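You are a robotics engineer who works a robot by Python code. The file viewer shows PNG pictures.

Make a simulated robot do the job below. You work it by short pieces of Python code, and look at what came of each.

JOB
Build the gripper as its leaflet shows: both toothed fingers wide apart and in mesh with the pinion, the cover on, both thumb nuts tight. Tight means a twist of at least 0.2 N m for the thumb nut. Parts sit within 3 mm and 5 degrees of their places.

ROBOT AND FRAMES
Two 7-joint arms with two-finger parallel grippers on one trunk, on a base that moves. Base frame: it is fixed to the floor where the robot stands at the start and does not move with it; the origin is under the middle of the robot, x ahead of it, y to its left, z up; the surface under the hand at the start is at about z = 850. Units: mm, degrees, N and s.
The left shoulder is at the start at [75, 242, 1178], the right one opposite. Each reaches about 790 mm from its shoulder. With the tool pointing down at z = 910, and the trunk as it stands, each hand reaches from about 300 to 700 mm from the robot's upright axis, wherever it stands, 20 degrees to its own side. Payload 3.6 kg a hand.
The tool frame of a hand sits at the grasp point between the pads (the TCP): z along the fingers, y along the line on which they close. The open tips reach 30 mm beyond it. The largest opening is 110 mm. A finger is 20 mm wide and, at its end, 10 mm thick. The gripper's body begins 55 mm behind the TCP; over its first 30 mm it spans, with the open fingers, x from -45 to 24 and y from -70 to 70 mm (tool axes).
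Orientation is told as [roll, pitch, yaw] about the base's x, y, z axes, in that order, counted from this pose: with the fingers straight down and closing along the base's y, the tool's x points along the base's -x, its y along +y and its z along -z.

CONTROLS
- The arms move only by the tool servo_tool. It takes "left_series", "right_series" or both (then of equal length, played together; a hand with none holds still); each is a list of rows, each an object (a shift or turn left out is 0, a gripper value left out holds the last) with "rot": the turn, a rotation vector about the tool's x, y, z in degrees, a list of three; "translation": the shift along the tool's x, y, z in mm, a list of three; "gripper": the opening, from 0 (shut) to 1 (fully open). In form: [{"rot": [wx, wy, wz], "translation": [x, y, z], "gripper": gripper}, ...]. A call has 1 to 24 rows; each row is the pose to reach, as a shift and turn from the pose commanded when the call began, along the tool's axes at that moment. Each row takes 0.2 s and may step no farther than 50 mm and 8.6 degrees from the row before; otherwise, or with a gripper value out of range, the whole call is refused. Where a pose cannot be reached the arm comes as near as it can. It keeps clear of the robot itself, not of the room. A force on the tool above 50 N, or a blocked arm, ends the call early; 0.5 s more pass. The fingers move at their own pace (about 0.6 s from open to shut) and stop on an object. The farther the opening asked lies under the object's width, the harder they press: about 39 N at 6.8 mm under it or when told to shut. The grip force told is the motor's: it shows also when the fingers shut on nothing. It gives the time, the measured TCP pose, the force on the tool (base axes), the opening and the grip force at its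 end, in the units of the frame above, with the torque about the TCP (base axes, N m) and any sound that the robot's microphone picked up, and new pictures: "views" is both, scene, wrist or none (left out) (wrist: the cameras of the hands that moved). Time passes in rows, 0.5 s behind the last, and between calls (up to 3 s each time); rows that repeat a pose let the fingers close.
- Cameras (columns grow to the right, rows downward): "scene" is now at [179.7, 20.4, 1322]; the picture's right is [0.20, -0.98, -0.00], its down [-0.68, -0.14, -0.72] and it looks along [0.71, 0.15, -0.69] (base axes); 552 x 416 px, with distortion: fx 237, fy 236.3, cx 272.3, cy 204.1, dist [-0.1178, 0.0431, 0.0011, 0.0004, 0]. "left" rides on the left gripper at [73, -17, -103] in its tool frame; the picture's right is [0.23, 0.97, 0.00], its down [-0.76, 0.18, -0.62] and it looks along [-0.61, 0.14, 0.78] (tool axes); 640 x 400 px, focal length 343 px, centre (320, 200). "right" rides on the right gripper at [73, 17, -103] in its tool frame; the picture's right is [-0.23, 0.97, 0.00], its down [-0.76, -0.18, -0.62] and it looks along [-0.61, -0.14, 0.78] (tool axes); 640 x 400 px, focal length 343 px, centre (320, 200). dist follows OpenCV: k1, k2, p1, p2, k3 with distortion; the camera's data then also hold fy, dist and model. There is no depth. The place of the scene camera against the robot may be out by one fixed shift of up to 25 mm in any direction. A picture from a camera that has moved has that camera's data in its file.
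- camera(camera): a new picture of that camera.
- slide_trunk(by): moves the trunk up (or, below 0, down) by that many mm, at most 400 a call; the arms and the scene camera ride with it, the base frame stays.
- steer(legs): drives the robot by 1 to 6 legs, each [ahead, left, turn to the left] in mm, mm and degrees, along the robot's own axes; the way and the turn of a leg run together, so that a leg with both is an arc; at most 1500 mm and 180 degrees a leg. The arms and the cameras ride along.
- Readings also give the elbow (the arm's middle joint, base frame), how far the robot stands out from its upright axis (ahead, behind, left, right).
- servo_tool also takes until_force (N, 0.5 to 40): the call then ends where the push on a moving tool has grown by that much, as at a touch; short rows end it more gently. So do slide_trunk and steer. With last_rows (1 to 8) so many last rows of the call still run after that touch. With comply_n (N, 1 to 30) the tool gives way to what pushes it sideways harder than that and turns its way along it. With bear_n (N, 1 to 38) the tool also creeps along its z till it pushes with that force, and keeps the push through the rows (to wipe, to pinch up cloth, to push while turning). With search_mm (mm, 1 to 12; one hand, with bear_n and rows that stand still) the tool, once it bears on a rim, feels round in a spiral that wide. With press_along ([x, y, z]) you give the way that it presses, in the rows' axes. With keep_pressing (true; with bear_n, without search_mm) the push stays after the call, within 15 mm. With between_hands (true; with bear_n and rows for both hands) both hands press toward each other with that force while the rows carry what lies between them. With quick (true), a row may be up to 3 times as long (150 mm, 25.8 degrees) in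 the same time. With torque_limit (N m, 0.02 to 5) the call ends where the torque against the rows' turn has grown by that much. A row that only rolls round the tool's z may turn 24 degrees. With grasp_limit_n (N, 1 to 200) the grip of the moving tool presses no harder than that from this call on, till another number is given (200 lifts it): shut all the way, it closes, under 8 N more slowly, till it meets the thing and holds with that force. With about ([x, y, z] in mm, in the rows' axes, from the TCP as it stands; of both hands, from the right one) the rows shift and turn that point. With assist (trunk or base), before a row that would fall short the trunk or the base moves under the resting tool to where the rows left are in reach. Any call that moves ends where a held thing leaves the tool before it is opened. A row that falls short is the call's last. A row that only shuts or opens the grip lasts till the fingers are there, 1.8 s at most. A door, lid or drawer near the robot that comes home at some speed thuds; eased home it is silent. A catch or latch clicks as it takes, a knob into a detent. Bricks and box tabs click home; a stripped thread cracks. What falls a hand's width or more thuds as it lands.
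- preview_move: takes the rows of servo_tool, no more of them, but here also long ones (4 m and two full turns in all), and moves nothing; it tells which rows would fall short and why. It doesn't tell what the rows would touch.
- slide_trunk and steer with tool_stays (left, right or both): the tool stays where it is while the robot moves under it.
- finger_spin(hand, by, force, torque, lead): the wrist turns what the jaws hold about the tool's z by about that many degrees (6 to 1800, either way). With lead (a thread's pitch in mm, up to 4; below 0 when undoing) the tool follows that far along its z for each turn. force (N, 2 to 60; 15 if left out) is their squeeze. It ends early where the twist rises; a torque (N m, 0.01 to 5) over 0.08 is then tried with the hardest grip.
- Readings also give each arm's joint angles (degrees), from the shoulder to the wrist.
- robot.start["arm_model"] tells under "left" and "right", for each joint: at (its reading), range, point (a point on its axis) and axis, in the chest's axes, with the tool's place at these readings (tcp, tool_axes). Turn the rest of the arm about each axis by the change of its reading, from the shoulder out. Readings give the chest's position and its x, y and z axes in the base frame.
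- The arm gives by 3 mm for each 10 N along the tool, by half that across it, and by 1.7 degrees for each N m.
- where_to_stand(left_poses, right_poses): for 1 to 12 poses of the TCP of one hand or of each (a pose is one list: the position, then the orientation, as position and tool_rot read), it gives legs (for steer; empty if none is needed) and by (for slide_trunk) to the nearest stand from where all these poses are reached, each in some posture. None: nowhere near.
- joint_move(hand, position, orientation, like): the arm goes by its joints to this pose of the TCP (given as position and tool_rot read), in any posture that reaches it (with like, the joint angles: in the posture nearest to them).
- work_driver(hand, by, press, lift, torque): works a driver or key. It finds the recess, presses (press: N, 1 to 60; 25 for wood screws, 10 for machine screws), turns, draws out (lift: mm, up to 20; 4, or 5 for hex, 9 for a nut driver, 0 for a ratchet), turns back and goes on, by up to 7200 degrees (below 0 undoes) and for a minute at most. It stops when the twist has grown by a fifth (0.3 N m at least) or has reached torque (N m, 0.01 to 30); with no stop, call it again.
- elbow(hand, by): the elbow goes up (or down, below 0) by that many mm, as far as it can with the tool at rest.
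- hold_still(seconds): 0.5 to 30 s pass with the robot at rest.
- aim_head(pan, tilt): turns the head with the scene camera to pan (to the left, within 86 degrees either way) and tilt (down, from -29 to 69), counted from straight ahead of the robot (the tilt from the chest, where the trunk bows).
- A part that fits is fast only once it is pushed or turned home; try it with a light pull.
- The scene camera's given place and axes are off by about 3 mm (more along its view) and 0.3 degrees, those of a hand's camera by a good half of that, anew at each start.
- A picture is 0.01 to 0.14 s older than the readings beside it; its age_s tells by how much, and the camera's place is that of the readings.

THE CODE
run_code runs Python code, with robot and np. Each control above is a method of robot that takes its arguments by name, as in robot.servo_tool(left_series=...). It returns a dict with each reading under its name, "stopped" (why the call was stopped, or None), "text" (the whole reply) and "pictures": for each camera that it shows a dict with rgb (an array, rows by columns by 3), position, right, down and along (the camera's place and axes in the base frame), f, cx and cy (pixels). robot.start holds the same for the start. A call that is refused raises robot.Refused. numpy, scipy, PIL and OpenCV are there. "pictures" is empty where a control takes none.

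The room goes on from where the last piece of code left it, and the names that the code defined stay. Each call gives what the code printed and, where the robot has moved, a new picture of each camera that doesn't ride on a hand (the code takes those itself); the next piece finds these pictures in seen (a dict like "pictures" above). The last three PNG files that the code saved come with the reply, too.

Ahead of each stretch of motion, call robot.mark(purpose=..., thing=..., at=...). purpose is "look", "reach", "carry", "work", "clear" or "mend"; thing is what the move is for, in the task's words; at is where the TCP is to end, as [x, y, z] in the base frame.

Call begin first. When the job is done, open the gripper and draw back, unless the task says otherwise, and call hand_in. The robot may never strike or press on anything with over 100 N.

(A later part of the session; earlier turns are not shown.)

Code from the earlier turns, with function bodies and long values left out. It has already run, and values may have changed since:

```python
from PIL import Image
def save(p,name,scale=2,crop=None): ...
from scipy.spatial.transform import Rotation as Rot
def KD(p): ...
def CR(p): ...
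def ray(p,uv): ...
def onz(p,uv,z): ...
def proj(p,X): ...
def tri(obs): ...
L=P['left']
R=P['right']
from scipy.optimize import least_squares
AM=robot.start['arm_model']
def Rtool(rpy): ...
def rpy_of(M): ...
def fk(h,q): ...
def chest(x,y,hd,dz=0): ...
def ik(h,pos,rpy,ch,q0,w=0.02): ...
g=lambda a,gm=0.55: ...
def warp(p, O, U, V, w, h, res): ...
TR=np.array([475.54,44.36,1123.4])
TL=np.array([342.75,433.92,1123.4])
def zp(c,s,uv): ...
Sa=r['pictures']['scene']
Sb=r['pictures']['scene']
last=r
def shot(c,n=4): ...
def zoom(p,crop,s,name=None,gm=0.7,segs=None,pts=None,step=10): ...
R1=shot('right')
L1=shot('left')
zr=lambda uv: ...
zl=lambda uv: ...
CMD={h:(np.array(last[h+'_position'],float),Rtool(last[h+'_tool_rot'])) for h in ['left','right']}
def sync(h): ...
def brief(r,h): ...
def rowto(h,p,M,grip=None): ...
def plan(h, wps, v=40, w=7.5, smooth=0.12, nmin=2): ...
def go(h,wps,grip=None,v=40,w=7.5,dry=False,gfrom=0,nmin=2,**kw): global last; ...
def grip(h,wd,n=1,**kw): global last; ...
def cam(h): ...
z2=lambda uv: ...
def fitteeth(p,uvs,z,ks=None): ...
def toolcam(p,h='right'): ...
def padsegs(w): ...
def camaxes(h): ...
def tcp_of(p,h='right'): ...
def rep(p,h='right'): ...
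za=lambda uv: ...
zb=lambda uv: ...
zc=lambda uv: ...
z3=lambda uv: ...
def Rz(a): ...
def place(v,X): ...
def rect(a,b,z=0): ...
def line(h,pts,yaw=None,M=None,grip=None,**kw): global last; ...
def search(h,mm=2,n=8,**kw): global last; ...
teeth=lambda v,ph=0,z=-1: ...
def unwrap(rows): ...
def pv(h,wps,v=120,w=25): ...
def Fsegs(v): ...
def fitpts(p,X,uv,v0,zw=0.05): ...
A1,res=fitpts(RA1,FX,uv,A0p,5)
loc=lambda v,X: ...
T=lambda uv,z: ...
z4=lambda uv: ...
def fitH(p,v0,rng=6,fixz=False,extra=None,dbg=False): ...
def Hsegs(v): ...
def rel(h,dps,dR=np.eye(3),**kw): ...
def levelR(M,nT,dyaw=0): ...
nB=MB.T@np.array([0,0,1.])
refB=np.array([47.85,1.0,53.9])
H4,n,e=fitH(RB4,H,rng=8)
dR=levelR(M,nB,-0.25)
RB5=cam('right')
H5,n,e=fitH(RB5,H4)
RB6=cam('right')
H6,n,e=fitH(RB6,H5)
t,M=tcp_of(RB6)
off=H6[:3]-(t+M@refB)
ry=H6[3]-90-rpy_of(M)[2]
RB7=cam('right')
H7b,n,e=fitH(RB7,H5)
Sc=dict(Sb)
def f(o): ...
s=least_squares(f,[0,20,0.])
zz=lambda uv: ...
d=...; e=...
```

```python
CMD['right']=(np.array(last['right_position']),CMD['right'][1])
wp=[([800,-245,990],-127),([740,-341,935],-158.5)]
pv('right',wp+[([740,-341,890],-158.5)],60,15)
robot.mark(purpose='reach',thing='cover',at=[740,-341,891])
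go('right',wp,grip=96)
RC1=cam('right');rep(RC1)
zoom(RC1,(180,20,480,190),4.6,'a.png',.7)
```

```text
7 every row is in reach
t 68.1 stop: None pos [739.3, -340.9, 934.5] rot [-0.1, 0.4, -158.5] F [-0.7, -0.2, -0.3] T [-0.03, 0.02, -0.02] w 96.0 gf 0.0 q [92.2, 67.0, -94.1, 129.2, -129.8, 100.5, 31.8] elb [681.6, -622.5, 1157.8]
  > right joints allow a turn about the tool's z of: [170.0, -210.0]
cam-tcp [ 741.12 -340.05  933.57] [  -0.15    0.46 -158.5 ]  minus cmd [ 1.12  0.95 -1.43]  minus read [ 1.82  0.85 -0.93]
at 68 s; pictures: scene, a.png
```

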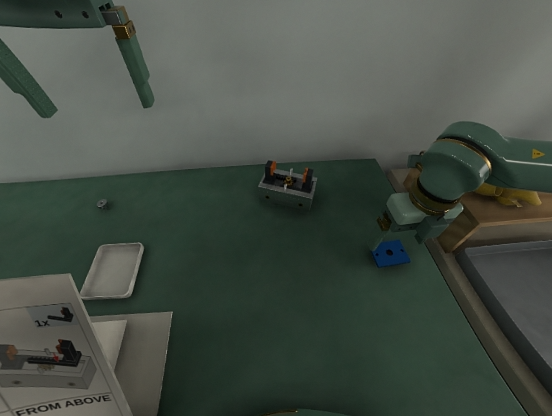

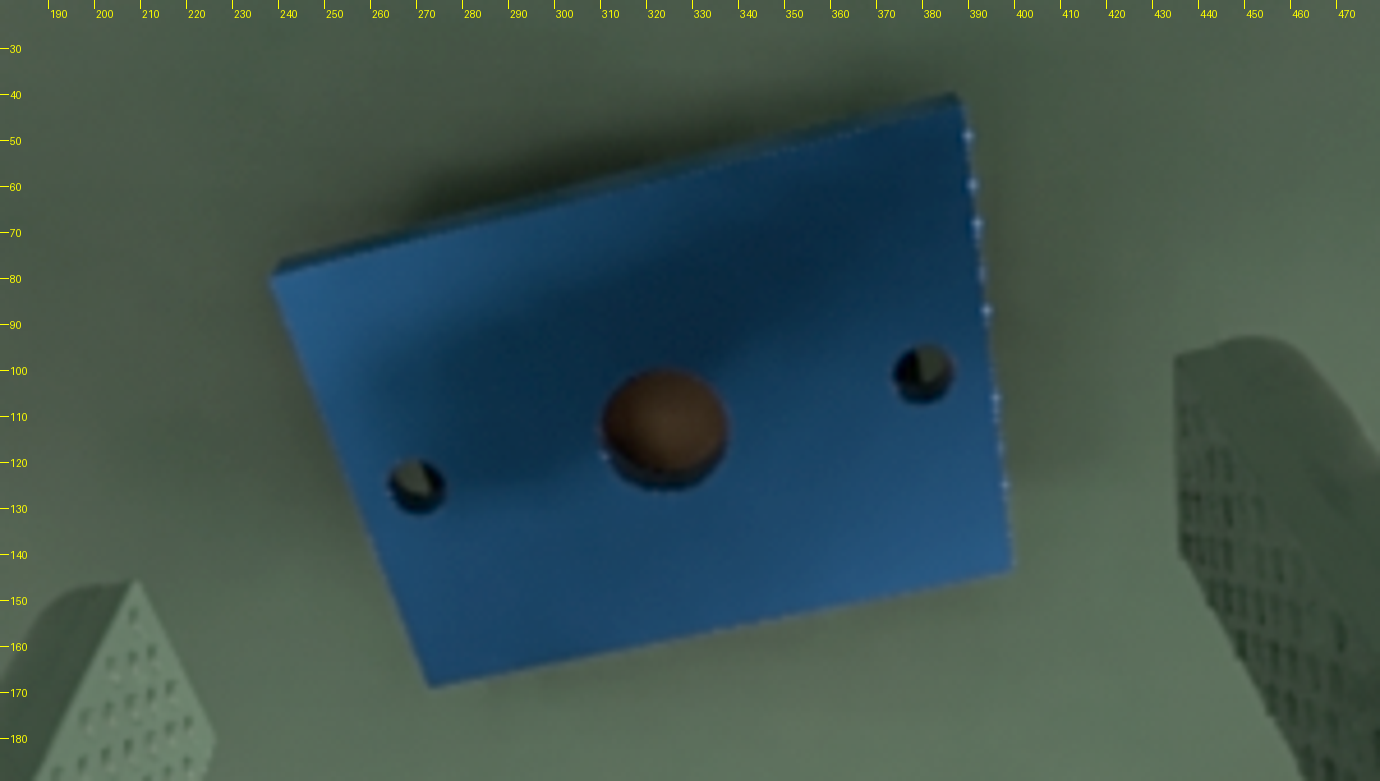

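```python
zz=lambda uv:zp((180,20),4.6,uv)
cs=[zz(u) for u in [(268,280),(429,690),(1016,570),(964,104)]];hs=[zz(u) for u in [(417,486),(665,429),(923.5,374)]]
print(tri([(RC1,cs[0]),(R1,(269.5,9)),(R,(302,251))]),tri([(RC1,cs[3]),(R1,(200.3,27))]),tri([(RC1,cs[2]),(R,(247,251.5))]),tri([(RC1,hs[0]),(R,(288.7,245.8))]))
for z in (860,862,864,866,868):
    X=np.array([onz(RC1,u,z) for u in cs]);d=(X[0]+X[1]-X[2]-X[3])/2;e=(X[0]+X[3]-X[1]-X[2])/2;Hh=np.array([onz(RC1,u,z) for u in hs])
    print(z,X.mean(0),np.linalg.norm(d).round(2),np.linalg.norm(e).round(2),np.degrees(np.arctan2(d[1],d[0])).round(2),np.degrees(np.arctan2(e[1],e[0])).round(2),Hh[1],np.linalg.norm(Hh[0]-Hh[2]).round(2))
X=onz(RC1,cs[3],864)
for th in (3,4,5): print(th,proj(RC1,X-[0,0,th]),zz((956,92)))
print('hole d',np.linalg.norm(onz(RC1,zz((893,376)),864)-onz(RC1,zz((955,372)),864)),np.linalg.norm(onz(RC1,zz((600,429)),864)-onz(RC1,zz((730,429)),864)))
```

```text
(array([ 749.11, -297.61,  862.57]), [array([ 2.3, -0.4]), array([ 0.7, -1.1]), array([0.5, 0.5])]) (array([ 777.31, -367.69,  860.85]), [array([-0.2, -0.1]), array([-0.1, -0. ])]) (array([ 727.49, -386.02,  864.21]), [array([-2.8, -1.3]), array([-1. ,  0.4])]) (array([ 728.1 , -314.37,  865.88]), [array([-0.1, -0.1]), array([ 0., -0.])])
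860 [ 736.35 -342.6   860.  ] 77.77 56.31 112.06 22.17 [ 736.87 -342.62  860.  ] 61.75
862 [ 737.23 -342.45  862.  ] 76.89 55.68 112.06 22.17 [ 737.74 -342.48  862.  ] 61.05
864 [ 738.12 -342.31  864.  ] 76.01 55.04 112.06 22.17 [ 738.62 -342.33  864.  ] 60.35
866 [ 739.   -342.16  866.  ] 75.13 54.4 112.06 22.17 [ 739.49 -342.18  866.  ] 59.65
868 [ 739.88 -342.01  868.  ] 74.25 53.76 112.06 22.17 [ 740.37 -342.04  868.  ] 58.95
3 [[388.12  40.48]] (387.32608695652175, 39.5)
4 [[387.8   39.95]] (387.32608695652175, 39.5)
5 [[387.49  39.43]] (387.32608695652175, 39.5)
hole d 6.991809112089245 15.091499516721884
at 68 s; pictures: none, as the robot has not moved
```

```python
t,M=tcp_of(RC1)
cC=onz(RC1,hs[1],869.5);d=cC-(t+M@[0,1.0,0]);d[2]=892.5-t[2];dy=(22.1-180)-rpy_of(M)[2]
dR=levelR(M,np.array([0,0,-1.]),dy);print(cC,d,np.degrees(Rot.from_matrix(dR).as_rotvec()))
rel('right',[d*[.7,.7,.2],d*[1,1,.6],d*[1,1,.9],d],dR,grip=86)
RC2=cam('right');rep(RC2)
zoom(RC2,(180,50,480,220),4.6,'a.png',.7,pts=[cC])
```

```text
[ 741.02 -341.93  869.5 ] [ -0.46  -0.95 -41.07] [-0.31  0.37  0.6 ]
t 69.2 stop: None pos [739.3, -341.8, 892.9] rot [0.3, -0.3, -158.0] F [-0.1, -0.4, -0.2] T [0.01, -0.03, -0.01] w 85.8 gf 0.0 q [86.8, 65.5, -96.2, 126.7, -133.2, 95.7, 33.4] elb [682.8, -619.1, 1145.4]
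  > right joints allow a turn about the tool's z of: [160.0, -220.0]
cam-tcp [ 740.89 -341.02  892.74] [   0.37   -0.12 -158.09]  minus cmd [ 1.35  0.93 -1.19]  minus read [ 1.59  0.78 -0.16]
at 69 s; pictures: scene, a.png
```

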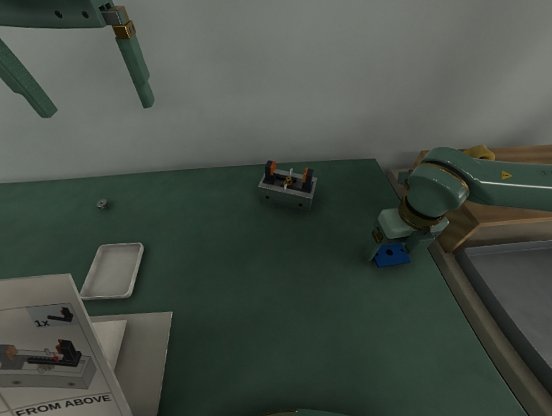

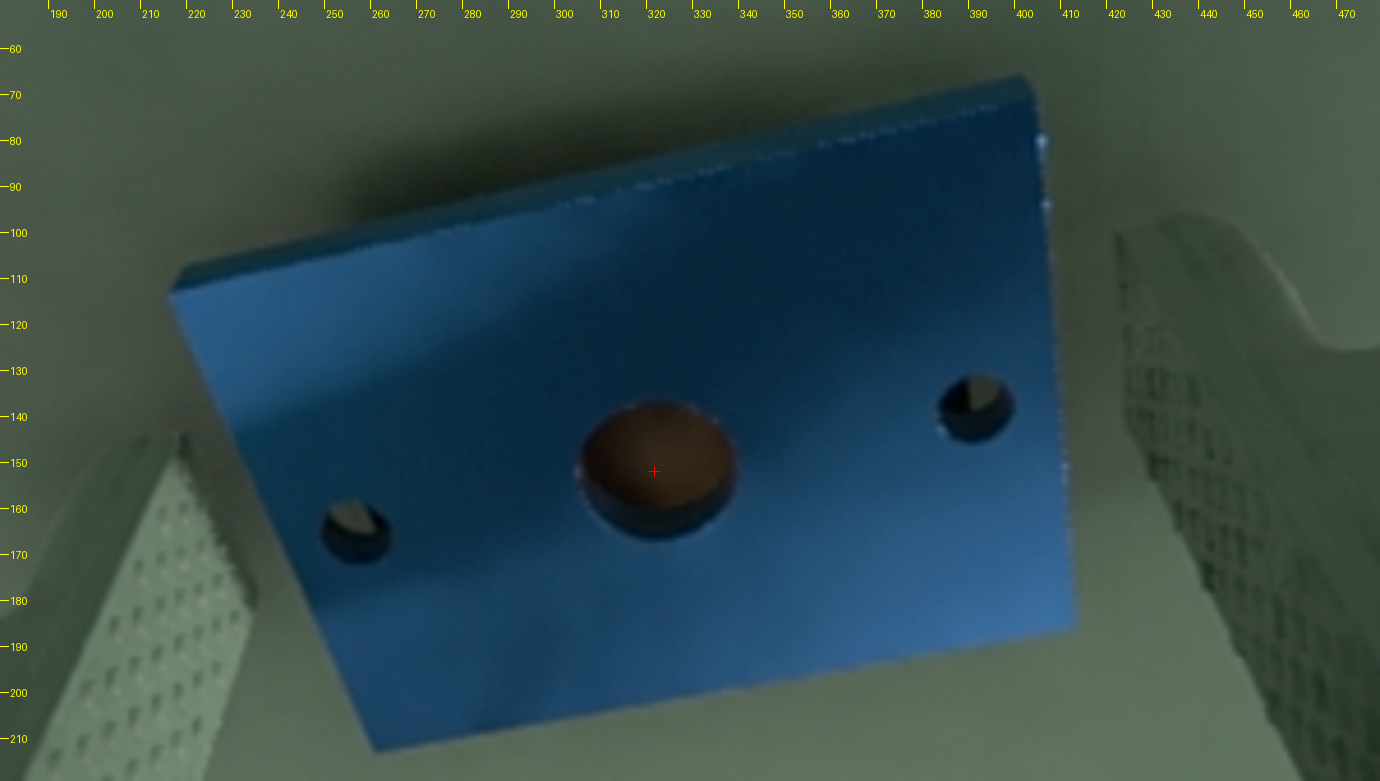

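```python
zz=lambda uv:zp((180,50),4.6,uv)
h2=[zz(u) for u in [(356,532),(659,470),(976,408)]]
for a,b in zip(hs,h2): print(tri([(RC1,a),(RC2,b)]))
print(np.linalg.norm(onz(RC2,h2[0],869.5)-onz(RC2,h2[2],869.5)))
grip('right',0)
RC3=cam('right');rep(RC3)
zoom(RC3,(180,50,480,220),4.6,'a.png',.7)
if 68<last['right_grip_width']<77:
    robot.mark(purpose='carry',thing='cover',at=[865,-96,925])
    go('right',[([741,-339,945],-158),([775,-280,1000],-138),([860,-120,1000],-97),([865,-96.5,990],-93.7)])
    RC4=cam('right');rep(RC4)
    zoom(RC4,(180,0,480,220),4.6,'b.png',.7)
```

```text
(array([ 728.59, -314.69,  866.92]), [array([0.3, 0.1]), array([-0.4, -0. ])])
(array([ 740.81, -342.18,  868.89]), [array([ 0.4, -0. ]), array([-0.5,  0.1])])
(array([ 751.75, -369.12,  869.72]), [array([ 0.4, -0.2]), array([-0.4,  0.2])])
58.29287432150921
t 70.4 stop: None pos [739.6, -341.8, 892.9] rot [0.3, -0.3, -158.0] F [0.6, 0.0, 0.0] T [-0.03, 0.0, -0.01] w 73.8 gf 38.6 q [86.8, 65.5, -96.1, 126.6, -133.1, 95.7, 33.3] elb [687.2, -617.5, 1143.1]
  > left_mean force: [-0.08, -0.03, 0.17]
  > right_mean force: [0.18, -0.28, -0.28]
  > right joints allow a turn about the tool's z of: [160.0, -220.0]
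cam-tcp [ 741.25 -340.98  892.74] [   0.33   -0.19 -158.1 ]  minus cmd [ 1.71  0.97 -1.19]  minus read [ 1.65  0.82 -0.16]
t 73.3 stop: None pos [868.0, -97.4, 991.3] rot [0.1, 0.0, -93.5] F [0.3, -0.1, -0.7] T [0.0, 0.04, -0.02] w 73.8 gf 39.0 q [103.3, 15.7, -97.9, 66.5, -115.8, 103.6, -47.2] elb [748.9, -361.6, 1200.4]
  > right joints allow a turn about the tool's z of: [240.0, -120.0]
cam-tcp [869.17 -96.6  990.38] [  0.13  -0.09 -93.55]  minus cmd [ 4.17 -0.1   0.38]  minus read [ 1.17  0.8  -0.92]
at 73 s; pictures: scene, a.png, b.png
```

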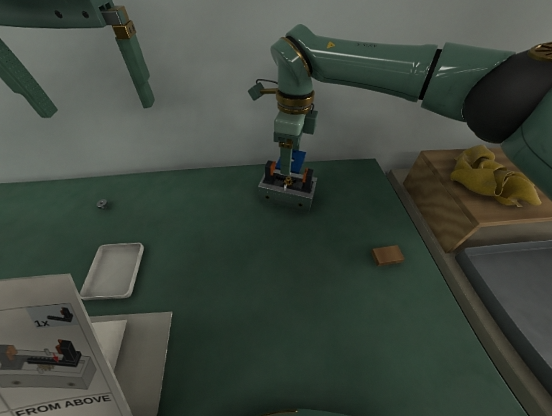

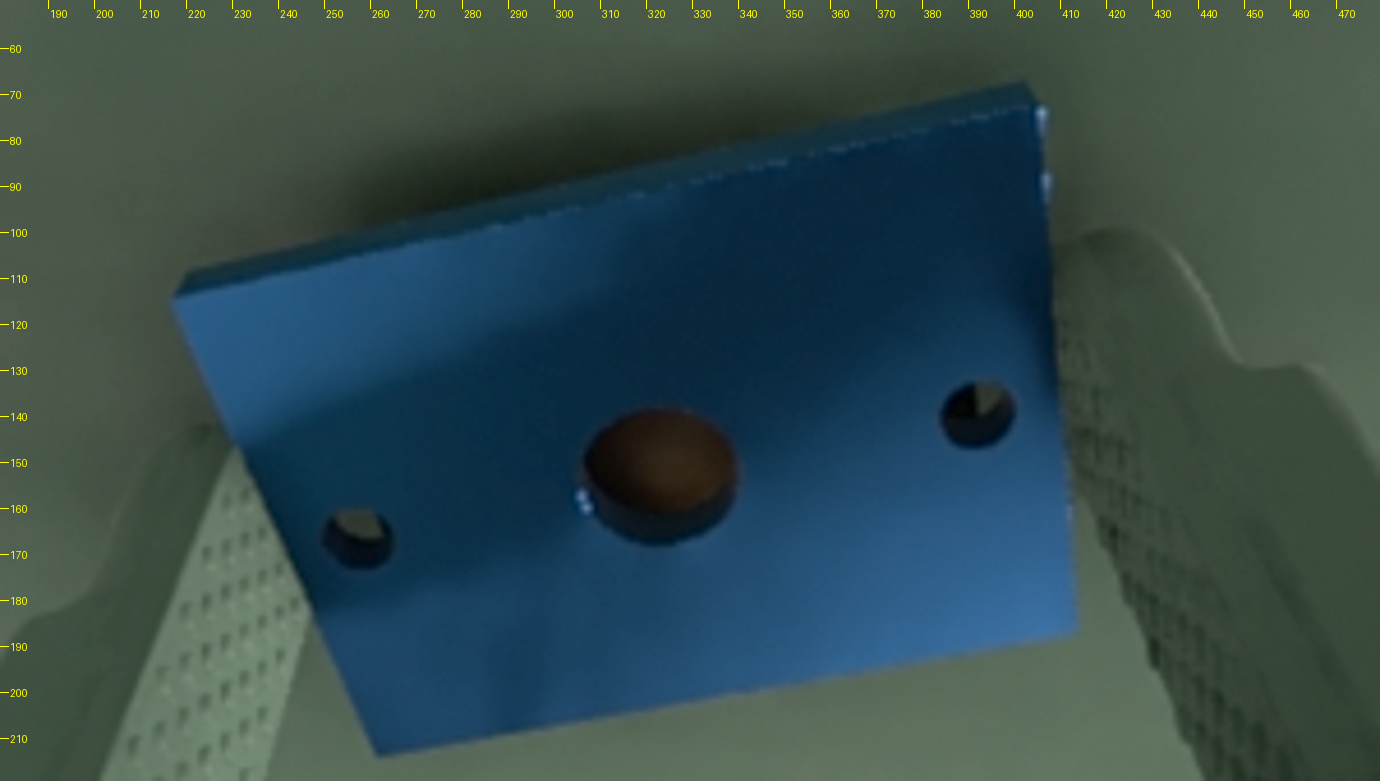

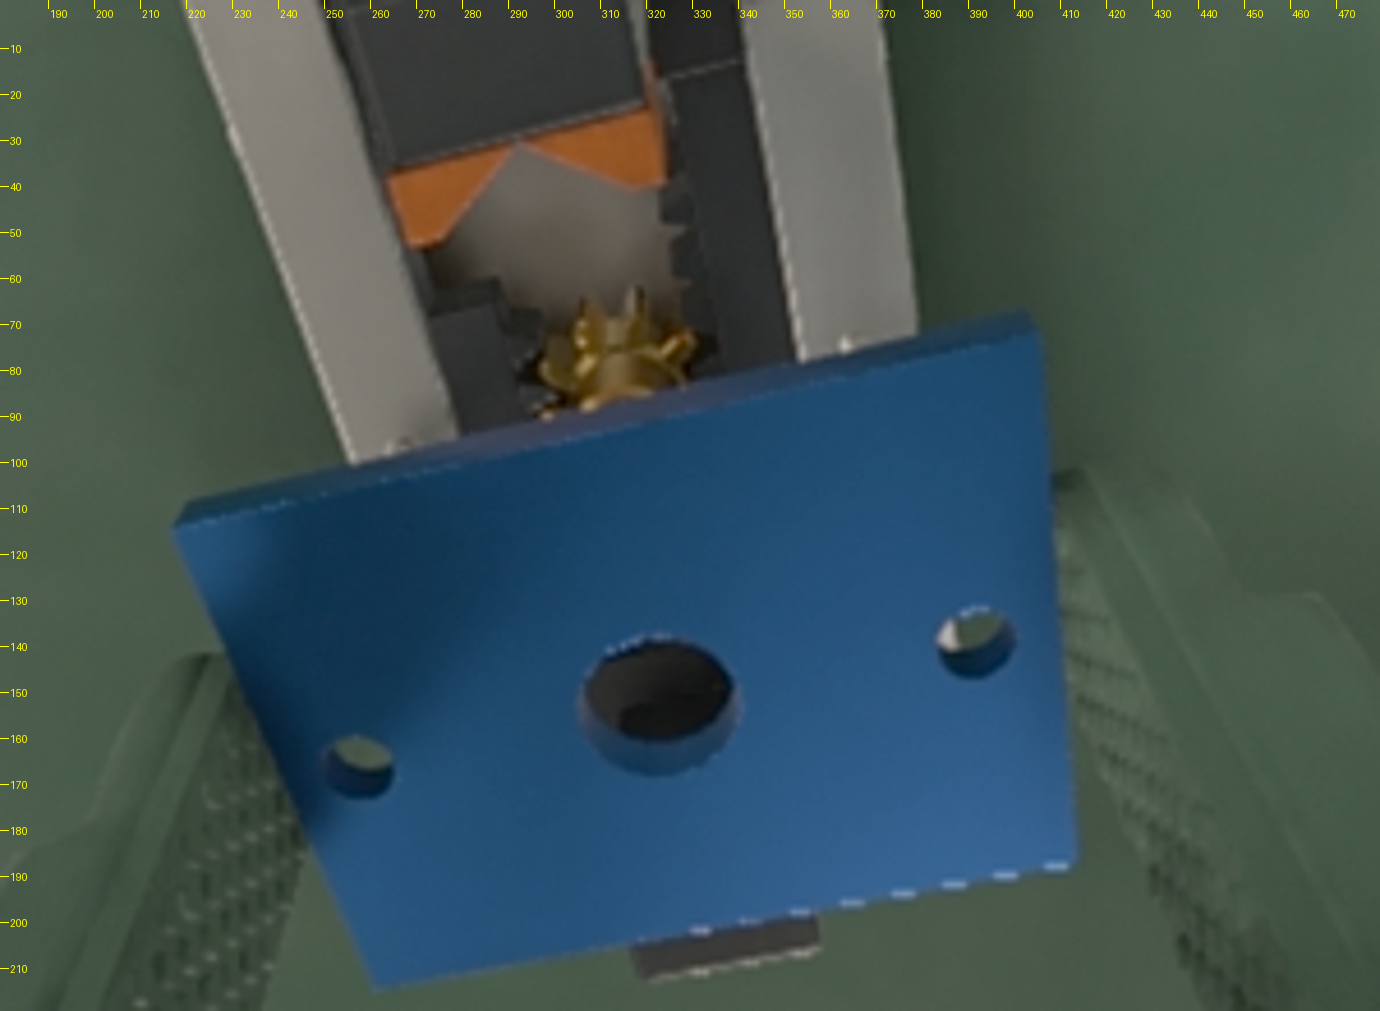

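```python
tC,MC=tcp_of(RC3);nC=MC.T@np.array([0,0,1.])
zz=lambda uv:zp((180,50),4.6,uv)
hT=np.array([MC.T@(onz(RC3,zz(u),869.3)-tC) for u in [(358,538.5),(660.5,476),(977.5,414)]]);print(hT)
cT=np.array([MC.T@(onz(RC3,zz(u),869.3)-tC) for u in [(170,300),(376,758),(1080,630),(1044,103)]]);print(cT,cT.mean(0))
refC=(hT[0]+hT[2])/2-4.7*nC;axC=hT[2]-hT[0]
zz=lambda uv:zp((180,0),4.6,uv)
ex=[([21.4,35.25,-.5],zz((744,62))),([13,35.25,-.5],zz((667,79))),([-3.7,11.4,-10.5],zz((582,299))),([3.7,11.4,-10.5],zz((639,287)))]
H4,n,e=fitH(RC4,[867.5,-95,898.5,-3.7],extra=ex);print(H4,n,e,[(proj(RC4,place(H4,[X]))[0]-u).round(1) for X,u in ex])
t,M=tcp_of(RC4);a=M@axC;ry=H4[3]-np.degrees(np.arctan2(a[1],a[0]))
dR=levelR(M,nC,ry);d=H4[:3]+[0,0,22.5]-(t+dR@M@refC);print(d,np.degrees(Rot.from_matrix(dR).as_rotvec()))
if np.hypot(*d[:2])<6:
    rel('right',[d*[.7,.7,.15],d*[1,1,.5],d*[1,1,.85],d],dR)
    RC5=cam('right');rep(RC5)
    H5,n,e=fitH(RC5,H4);print(H5,n,e)
    zoom(RC5,(180,0,480,260),4.4,'b.png',.7,segs=Hsegs(H5))
```

```text
[[ -0.96 -28.25  23.28]
 [ -0.89   1.16  23.45]
 [ -1.17  30.27  23.62]]
[[ 25.59 -35.65  23.15]
 [-27.54 -35.71  23.32]
 [-27.72  37.83  23.75]
 [ 25.28  38.09  23.58]] [-1.1   1.14 23.45]
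[867.82 -94.95 899.04  -3.5 ] [ 0 40  0 53] 0.09 [array([ 0.1, -0.5]), array([ 0.6, -0. ]), array([-0.3,  0.5]), array([-0.2,  0.1])]
[ -2.43   2.86 -40.7 ] [-0.11 -0.19  0.26]
t 74.5 stop: None pos [864.3, -94.0, 948.9] rot [0.1, 0.0, -93.8] F [-0.7, -0.8, -0.2] T [0.03, 0.0, 0.0] w 73.8 gf 38.9 q [99.0, 15.1, -98.3, 66.2, -117.1, 99.3, -44.4] elb [748.8, -357.3, 1176.7]
  > right joints allow a turn about the tool's z of: [230.0, -130.0]
cam-tcp [865.73 -93.77 949.19] [  0.09  -0.02 -93.76]  minus cmd [ 3.16 -0.13 -0.11]  minus read [1.43 0.23 0.29]
[867.21 -94.6  897.88  -3.64] [40 40  0 57] 0.15
at 75 s; pictures: scene, b.png
```

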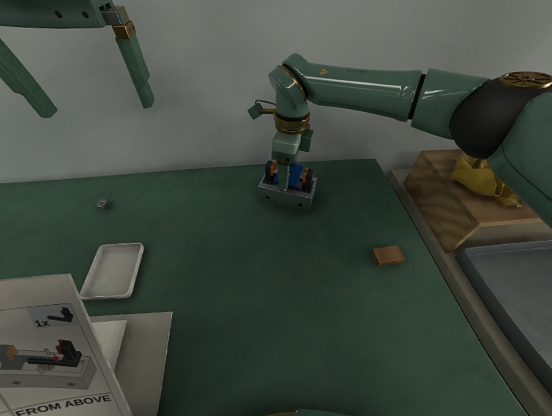

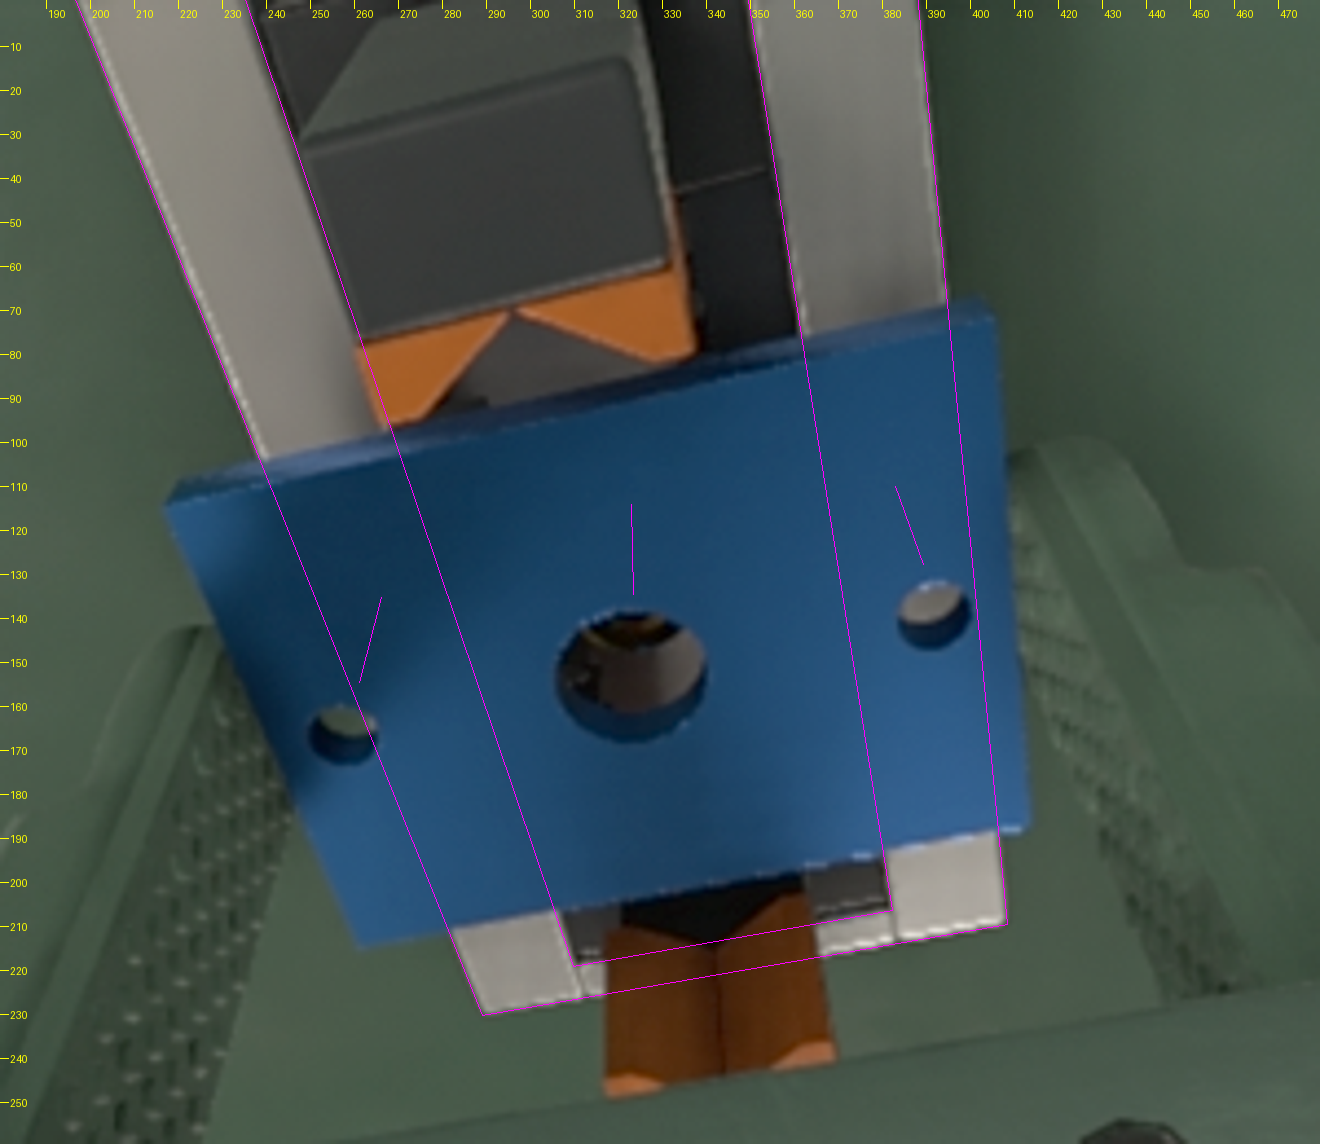

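```python
zz=lambda uv:zp((180,0),4.4,uv)
ex=[([20.3,35.25,-.5],zz((765,170))),([12.6,35.25,-.5],zz((680,191)))]
H5b,n,e=fitH(RC5,H5,extra=ex);print(H5b,n,e,[(proj(RC5,place(H5b,[X]))[0]-u).round(1) for X,u in ex])
print([loc(H5,onz(RC5,u,H5[2]-.5)) for X,u in ex])
print('hub far rim',loc(H5,onz(RC5,zz((634,648)),H5[2]+11.5)))
t,M=tcp_of(RC5);a=M@axC
for Hx in (H5,H5b): print(Hx[:3]-(t+M@refC),Hx[3]-np.degrees(np.arctan2(a[1],a[0])))
```

```text
[867.13 -95.31 897.47  -3.65] [40 40  0 59] 0.27 [array([-1.4, -0.2]), array([-0.1, -0.5])]
[array([20.83, 34.44, -0.5 ]), array([12.58, 34.45, -0.5 ])]
hub far rim [-1.39 -6.46 11.5 ]
[  0.53   0.3  -23.17] 0.3275137860303383
[  0.45  -0.42 -23.58] 0.32288687087639767
at 75 s; pictures: none, as the robot has not moved
```

```python
rel('right',[[0.5,0,z] for z in (-.7,-2,-3.5,-5,-7,-10,-13,-16,-19,-22,-25)],Rz(.3),until_force=5)
RC6=cam('right');rep(RC6)
H6,n,e=fitH(RC6,H5);print(H6,n,e)
t,M=tcp_of(RC6);print(H6[:3]-(t+M@refC))
zoom(RC6,(180,0,480,260),4.4,'b.png',.7)
```

```text
t 76.8 stop: stopped in row 9 (right hand): the force on the tool changed by as much as was asked; the commanded pose now lies on the row's line, as far along as the tool got pos [865.2, -93.0, 939.9] rot [0.1, -0.1, -93.1] F [0.2, 0.2, -0.5] T [-0.02, 0.02, -0.03] w 73.8 gf 38.9 q [97.9, 14.9, -98.5, 65.7, -117.2, 98.1, -44.5] elb [751.5, -358.0, 1171.5]
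  > right joints allow a turn about the tool's z of: [230.0, -130.0]
  > stopped in row 9 (right hand): the force on the tool changed by as much as was asked; the commanded pose now lies on the row's line, as far along as the tool got
cam-tcp [865.   -93.27 938.47] [  0.11  -0.   -93.17]  minus cmd [-0.2  -0.27 -1.43]  minus read [-0.2  -0.27 -1.43]
[866.74 -94.53 897.61  -3.57] [41 47  0 64] 0.12
[  0.77  -0.15 -12.71]
at 77 s; pictures: scene, b.png
```

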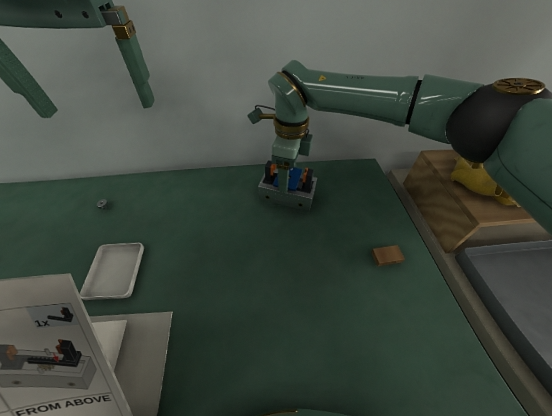

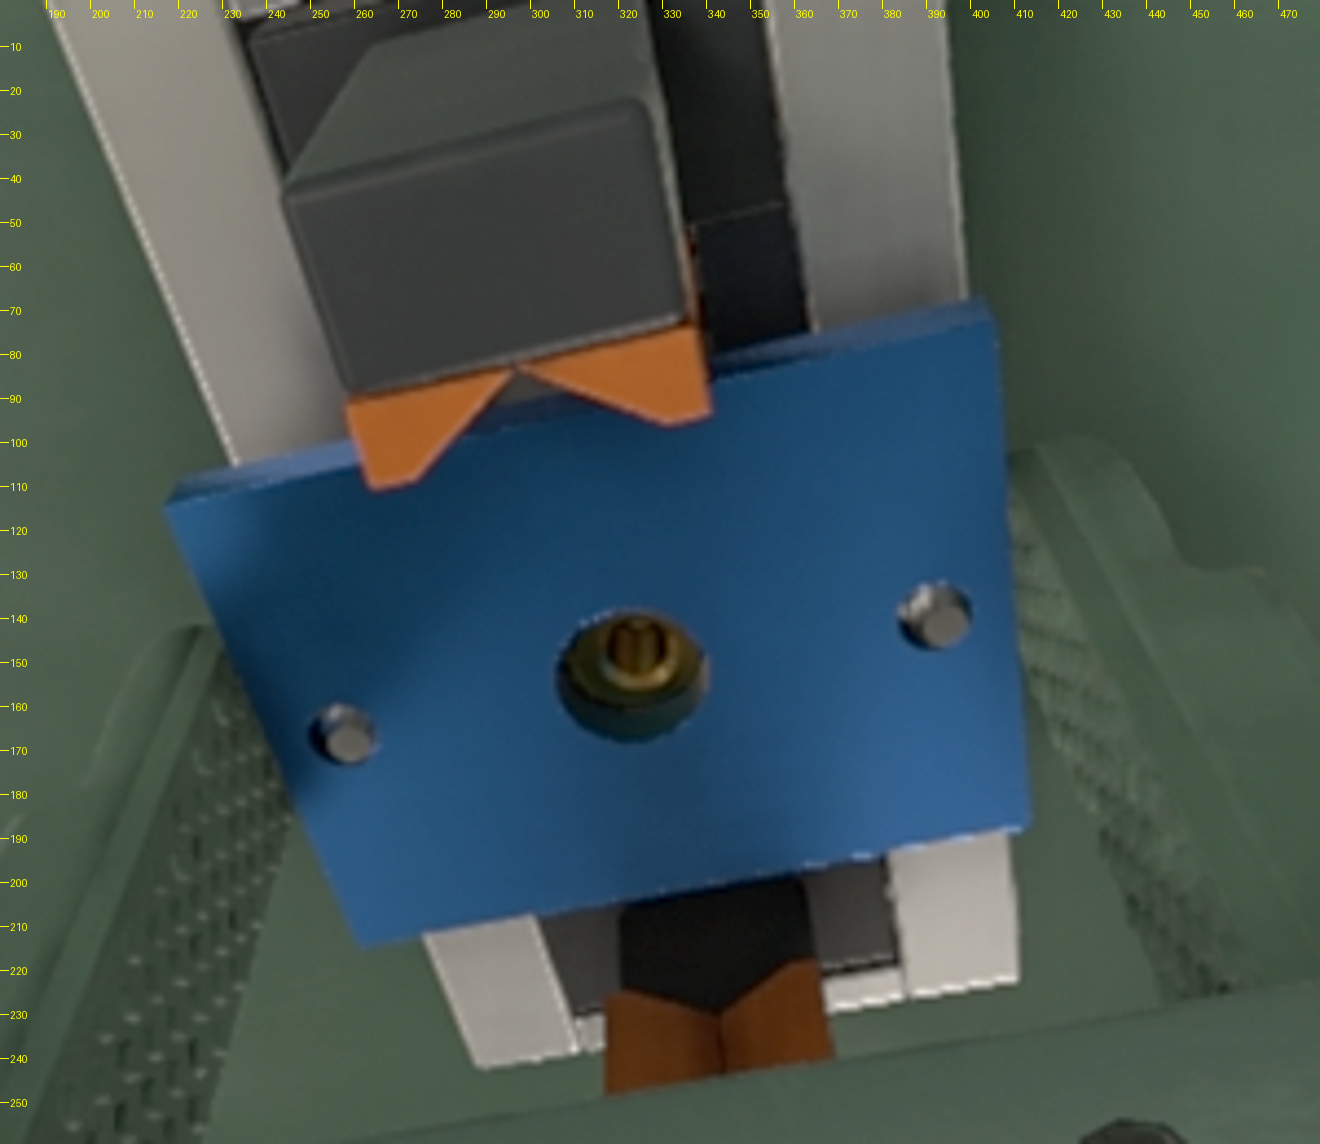

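```python
rel('right',[[0.75,0,z] for z in (0.2,-.7,-2,-4,-7,-10,-13,-15)],until_force=7)
RC7=cam('right');rep(RC7)
H6,n,e=fitH(RC7,H5);print(H6,n,e)
t,M=tcp_of(RC7);print(H6[:3]-(t+M@refC))
zoom(RC7,(180,0,480,260),4.4,'b.png',.7)
```

```text
t 79.1 stop: stopped in row 8 (right hand): the force on the tool changed by as much as was asked; the commanded pose now lies on the row's line, as far along as the tool got pos [864.9, -92.6, 927.2] rot [0.4, 0.1, -93.3] F [-1.6, -2.2, 2.4] T [-0.02, -0.04, -0.04] w 73.8 gf 39.1 q [96.7, 14.6, -98.8, 65.3, -117.7, 96.7, -43.8] elb [750.0, -354.8, 1161.9]
  > right joints allow a turn about the tool's z of: [230.0, -130.0]
  > stopped in row 8 (right hand): the force on the tool changed by as much as was asked; the commanded pose now lies on the row's line, as far along as the tool got
cam-tcp [864.75 -92.66 927.64] [  0.43   0.03 -93.12]  minus cmd [-0.15 -0.06  0.44]  minus read [-0.15 -0.06  0.44]
[866.58 -91.41 897.86  -3.48] [42 56  0 70] 0.16
[ 0.69  2.35 -1.63]
at 79 s; pictures: scene, b.png
```

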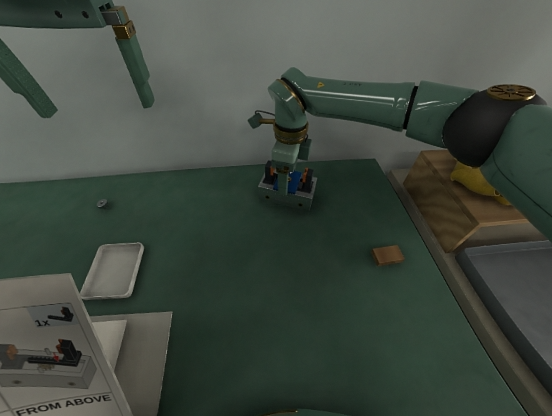

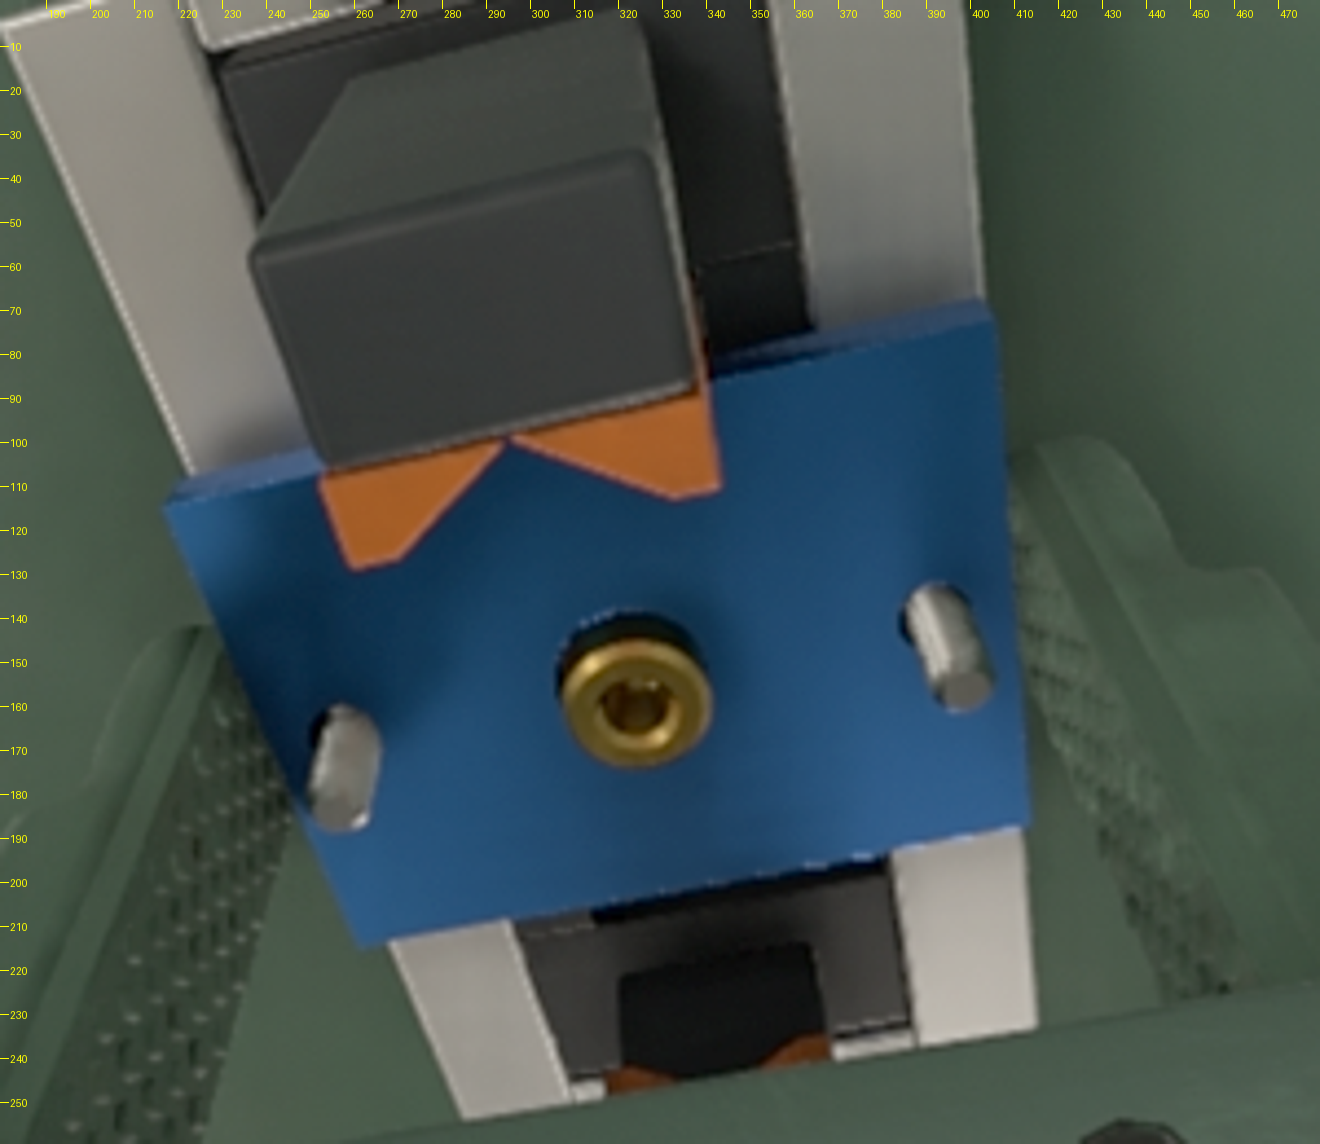

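```python
robot.mark(purpose='clear',thing='cover',at=[865,-93,1005])
rel('right',[[0,0,z] for z in (0,0,1,18,50,78)],grip=92)
RC8=cam('right');rep(RC8)
H8,n,e=fitH(RC8,H5);print(H8,n,e)
zoom(RC8,(200,0,440,220),5,'b.png',.7,segs=[place(H8,rect(36.8,26.5,4.7)),place(H8,rect(36.5,65.3,0))])
def segdist(P0,P1,A,B):
    s=np.linspace(0,1,40)[:,None];X=P0+(P1-P0)*s;e=B-A;k=np.clip((X-A)@e/(e@e),0,1)
    return np.linalg.norm(X-A-k[:,None]*e,axis=1).min()
def clear(pts): return [round(segdist(pts[i],pts[j],TR,TL)) for i,j in((1,3),(3,5),(5,6))]
def chest2(x,y,hd,dz,bow):
    Z=Rz(hd);B=Rot.from_euler('y',bow,degrees=True).as_matrix()
    return np.array([x,y,1181.5+dz])+Z@[366*np.sin(np.radians(bow)),0,0],Z@B
def ik3(h,pos,yaw,ch,q0,j3):
    C,A=ch;Mt=A.T@Rtool([0,0,yaw]);pt=A.T@(np.array(pos)-C);lo,hi=np.array(AM[h]['range']).T
    def f(q):
        p,M,_=fk(h,q);return np.r_[p-pt,np.degrees(Rot.from_matrix(M@Mt.T).as_rotvec())*3,.3*(q[2]-j3)]
    s=least_squares(f,np.clip(q0,lo+.1,hi-.1),bounds=(lo,hi));p,M,pts=fk(h,s.x)
    return s.x,np.linalg.norm(s.fun[:6]),(C+pts@A.T)
for h,stand,q0 in [('left',(284,-222,-15),[96,50,-107,63,122,-85,49]),('right',(143,91,60),[95,20,-98,70,-118,97,-60])]:
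  for bow in (0,8.8):
    ch=chest2(*stand,130,bow);print(h,stand,bow)
    for pos in ([490,519,882],[709,359,882],[894,-97,935]):
      for j3 in (-100,-130):
        q,e,pts=ik3(h,pos,0,ch,np.array(q0,float),j3);print('  ',pos,q.round(0),round(e,1),pts[3].round(0),clear(pts))
print(robot.where_to_stand(left_poses=[[894,-97,935,0,0,0],[836,-94,935,0,0,0],[709,359,882,0,0,0],[490,519,882,0,0,0]])['text'])
print(robot.where_to_stand(right_poses=[[894,-97,935,0,0,0],[836,-94,935,0,0,0],[709,359,882,0,0,0],[490,519,882,0,0,0]])['text'])
```

```text
t 81.0 stop: None pos [864.1, -93.0, 1005.4] rot [0.4, 0.1, -93.3] F [-0.3, -0.4, -0.7] T [0.01, -0.02, -0.02] w 91.5 gf 0.0 q [105.4, 15.3, -98.5, 67.0, -114.6, 104.3, -47.0] elb [748.0, -356.2, 1210.1]
  > right joints allow a turn about the tool's z of: [240.0, -120.0]
cam-tcp [ 863.74  -90.98 1005.54] [  0.36   0.05 -93.27]  minus cmd [-1.16  1.62  0.34]  minus read [-0.36  2.02  0.14]
[865.93 -92.65 899.31  -3.68] [39 47  0 62] 0.08
left (284, -222, -15) 0
   [490, 519, 882] [  69.   97. -147.   58.  164.  -39.  -50.] 20.2 [ 417.  315. 1297.] [176, 117, 167]
   [490, 519, 882] [  69.   97. -147.   58.  164.  -39.  -50.] 20.2 [ 417.  315. 1297.] [176, 117, 167]
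   [709, 359, 882] [  53.   81. -100.   61.  126.  -55.    2.] 0.0 [ 502.  284. 1260.] [156, 170, 327]
   [709, 359, 882] [  75.   79. -130.   61.  135.  -50.   -3.] 0.0 [ 516.  278. 1272.] [166, 187, 327]
   [894, -97, 935] [  75.   27. -100.   49.  114.  -81.   61.] 0.0 [ 665.   46. 1231.] [154, 218, 442]
   [894, -97, 935] [  86.   22. -130.   49.  135.  -67.   53.] 0.0 [ 675.   24. 1271.] [175, 249, 442]
left (284, -222, -15) 8.8
   [490, 519, 882] [  76.  103. -147.   61.  164.  -36.  -56.] 28.4 [ 442.  305. 1307.] [184, 130, 167]
   [490, 519, 882] [  76.  103. -147.   61.  164.  -36.  -56.] 28.4 [ 442.  305. 1307.] [184, 130, 167]
   [709, 359, 882] [  56.   89. -100.   70.  125.  -48.   -1.] 0.0 [ 522.  287. 1281.] [173, 197, 327]
   [709, 359, 882] [  85.   88. -130.   70.  126.  -47.   -2.] 0.0 [ 525.  286. 1283.] [175, 200, 327]
   [894, -97, 935] [  84.   39. -100.   73.  107.  -81.   75.] 0.0 [ 706.   94. 1235.] [166, 261, 442]
   [894, -97, 935] [ 100.   33. -130.   73.  121.  -62.   67.] 0.0 [ 724.   65. 1294.] [186, 302, 442]
right (143, 91, 60) 0
   [490, 519, 882] [  68.   -3. -100.   26. -115.   78. -111.] 0.0 [ 467.  255. 1189.] [88, 89, 178]
   [490, 519, 882] [  74.   -5. -130.   26.  -80.   69. -110.] 0.0 [ 462.  265. 1208.] [102, 98, 178]
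   [709, 359, 882] [  69.   37. -100.   53. -111.   72. -122.] 0.0 [ 628.  118. 1210.] [137, 189, 327]
   [709, 359, 882] [  81.   32. -130.   53.  -82.   58. -121.] 0.0 [ 625.  146. 1248.] [158, 214, 327]
   [894, -97, 935] [  55.   89.  -99.   57.  -83.   60. -172.] 13.6 [ 645. -145. 1287.] [207, 302, 424]
   [894, -97, 935] [  83.   88. -129.   58.  -81.   59. -172.] 13.8 [ 646. -143. 1290.] [208, 303, 424]
right (143, 91, 60) 8.8
   [490, 519, 882] [  77.   12. -100.   60. -125.   80.  -90.] 0.0 [ 566.  265. 1189.] [128, 162, 178]
   [490, 519, 882] [  91.    6. -130.   60.  -91.   60.  -84.] 0.0 [ 551.  297. 1247.] [158, 162, 178]
   [709, 359, 882] [  76.   48. -100.   75. -118.   71. -110.] 0.0 [ 680.  110. 1217.] [153, 234, 327]
   [709, 359, 882] [  93.   43. -130.   75.  -96.   55. -105.] 0.0 [ 680.  146. 1266.] [172, 266, 327]
   [894, -97, 935] [  66.   96. -107.   65.  -80.   55. -172.] 14.1 [ 657. -129. 1305.] [192, 309, 424]
   [894, -97, 935] [  98.   98. -131.   65.  -89.   60. -172.] 13.4 [ 648. -141. 1290.] [190, 303, 425]
legs: [[0.0, 150.0, 0.0], [0.0, 0.0, -60.0]]
by: 0.0
legs: [[0.0, 300.0, 0.0], [0.0, 0.0, 60.0]]
by: 0.0
at 81 s; pictures: scene, b.png
```

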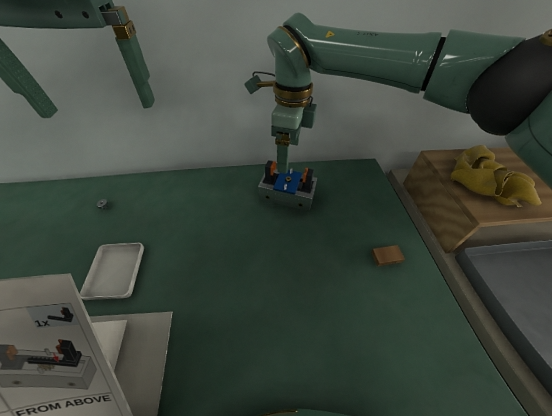

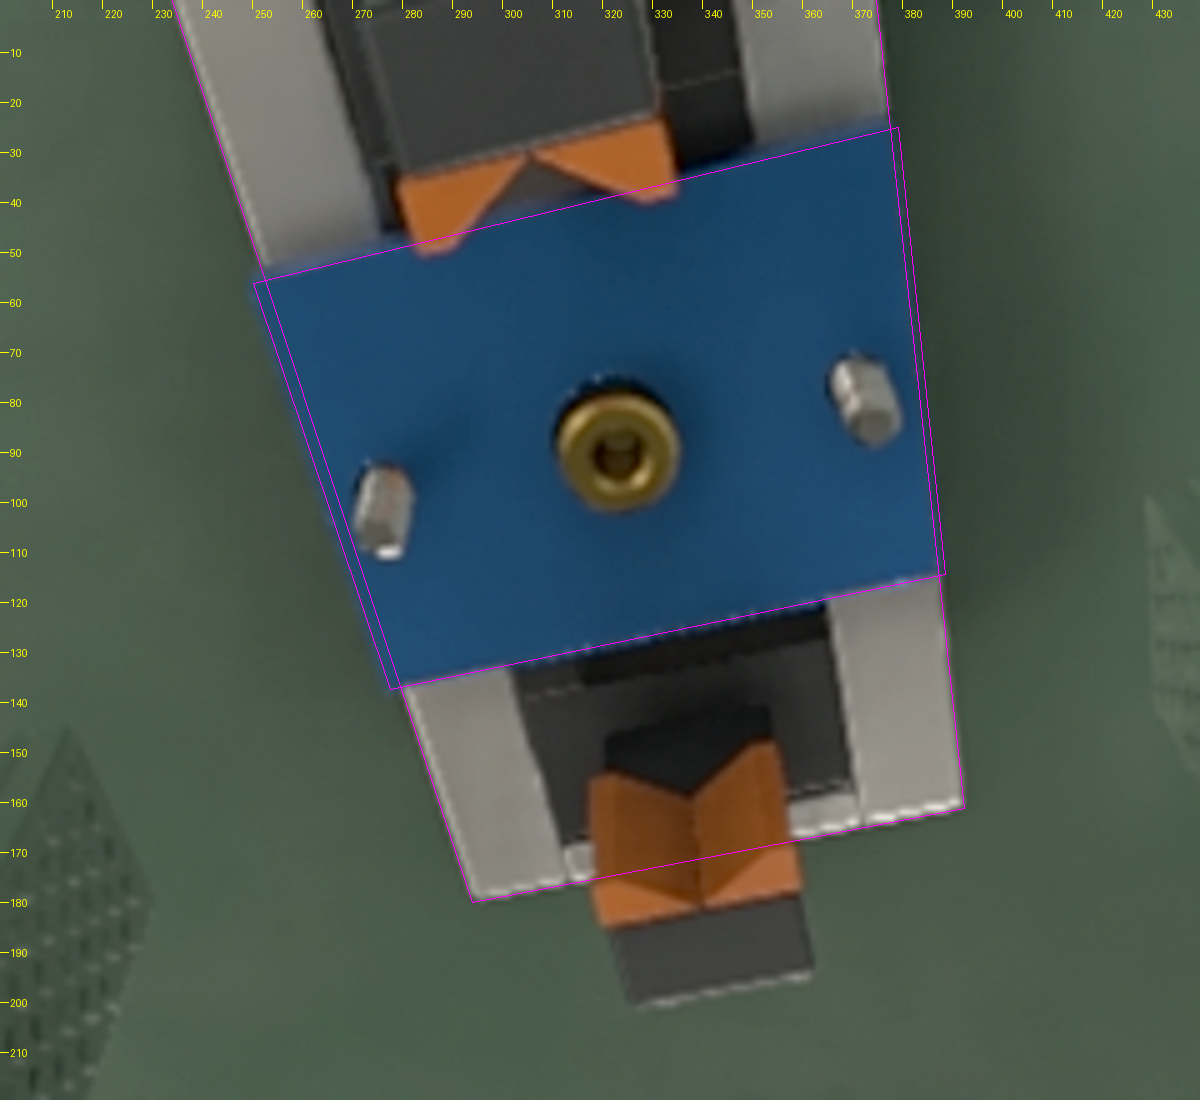

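```python
L3=cam('left');rep(L3,'left')
print(fitH(L1,[863.4,-98,899,-3.2],fixz=True),fitH(L3,[863.4,-98,899,-3.2],fixz=True))
zoom(L3,(0,0,160,120),8,'a.png',1)
a=zoom(L,(545,73,585,113),15);b=zoom(L1,(416,129,456,169),15)
Sx=shot('scene');c=zoom(Sx,(92,194,112,214),30)
im=Image.new('RGB',(1800,600));im.paste(a,(0,0));im.paste(b,(600,0));im.paste(c,(1200,0));im.save('b.png')
```

```text
cam-tcp [ 656.89  111.78 1204.66] [-0.01  0.11 21.63]  minus cmd [0.89 1.08 1.16]  minus read [0.69 1.08 1.36]
(array([864.2 , -98.22, 899.01,  -2.83]), array([ 26, 115,  60, 120]), np.float64(0.49)) (array([863.58, -97.9 , 899.  ,  -2.76]), array([ 27,  20,  60, 117]), np.float64(1.02))
at 81 s; pictures: a.png, b.png
```

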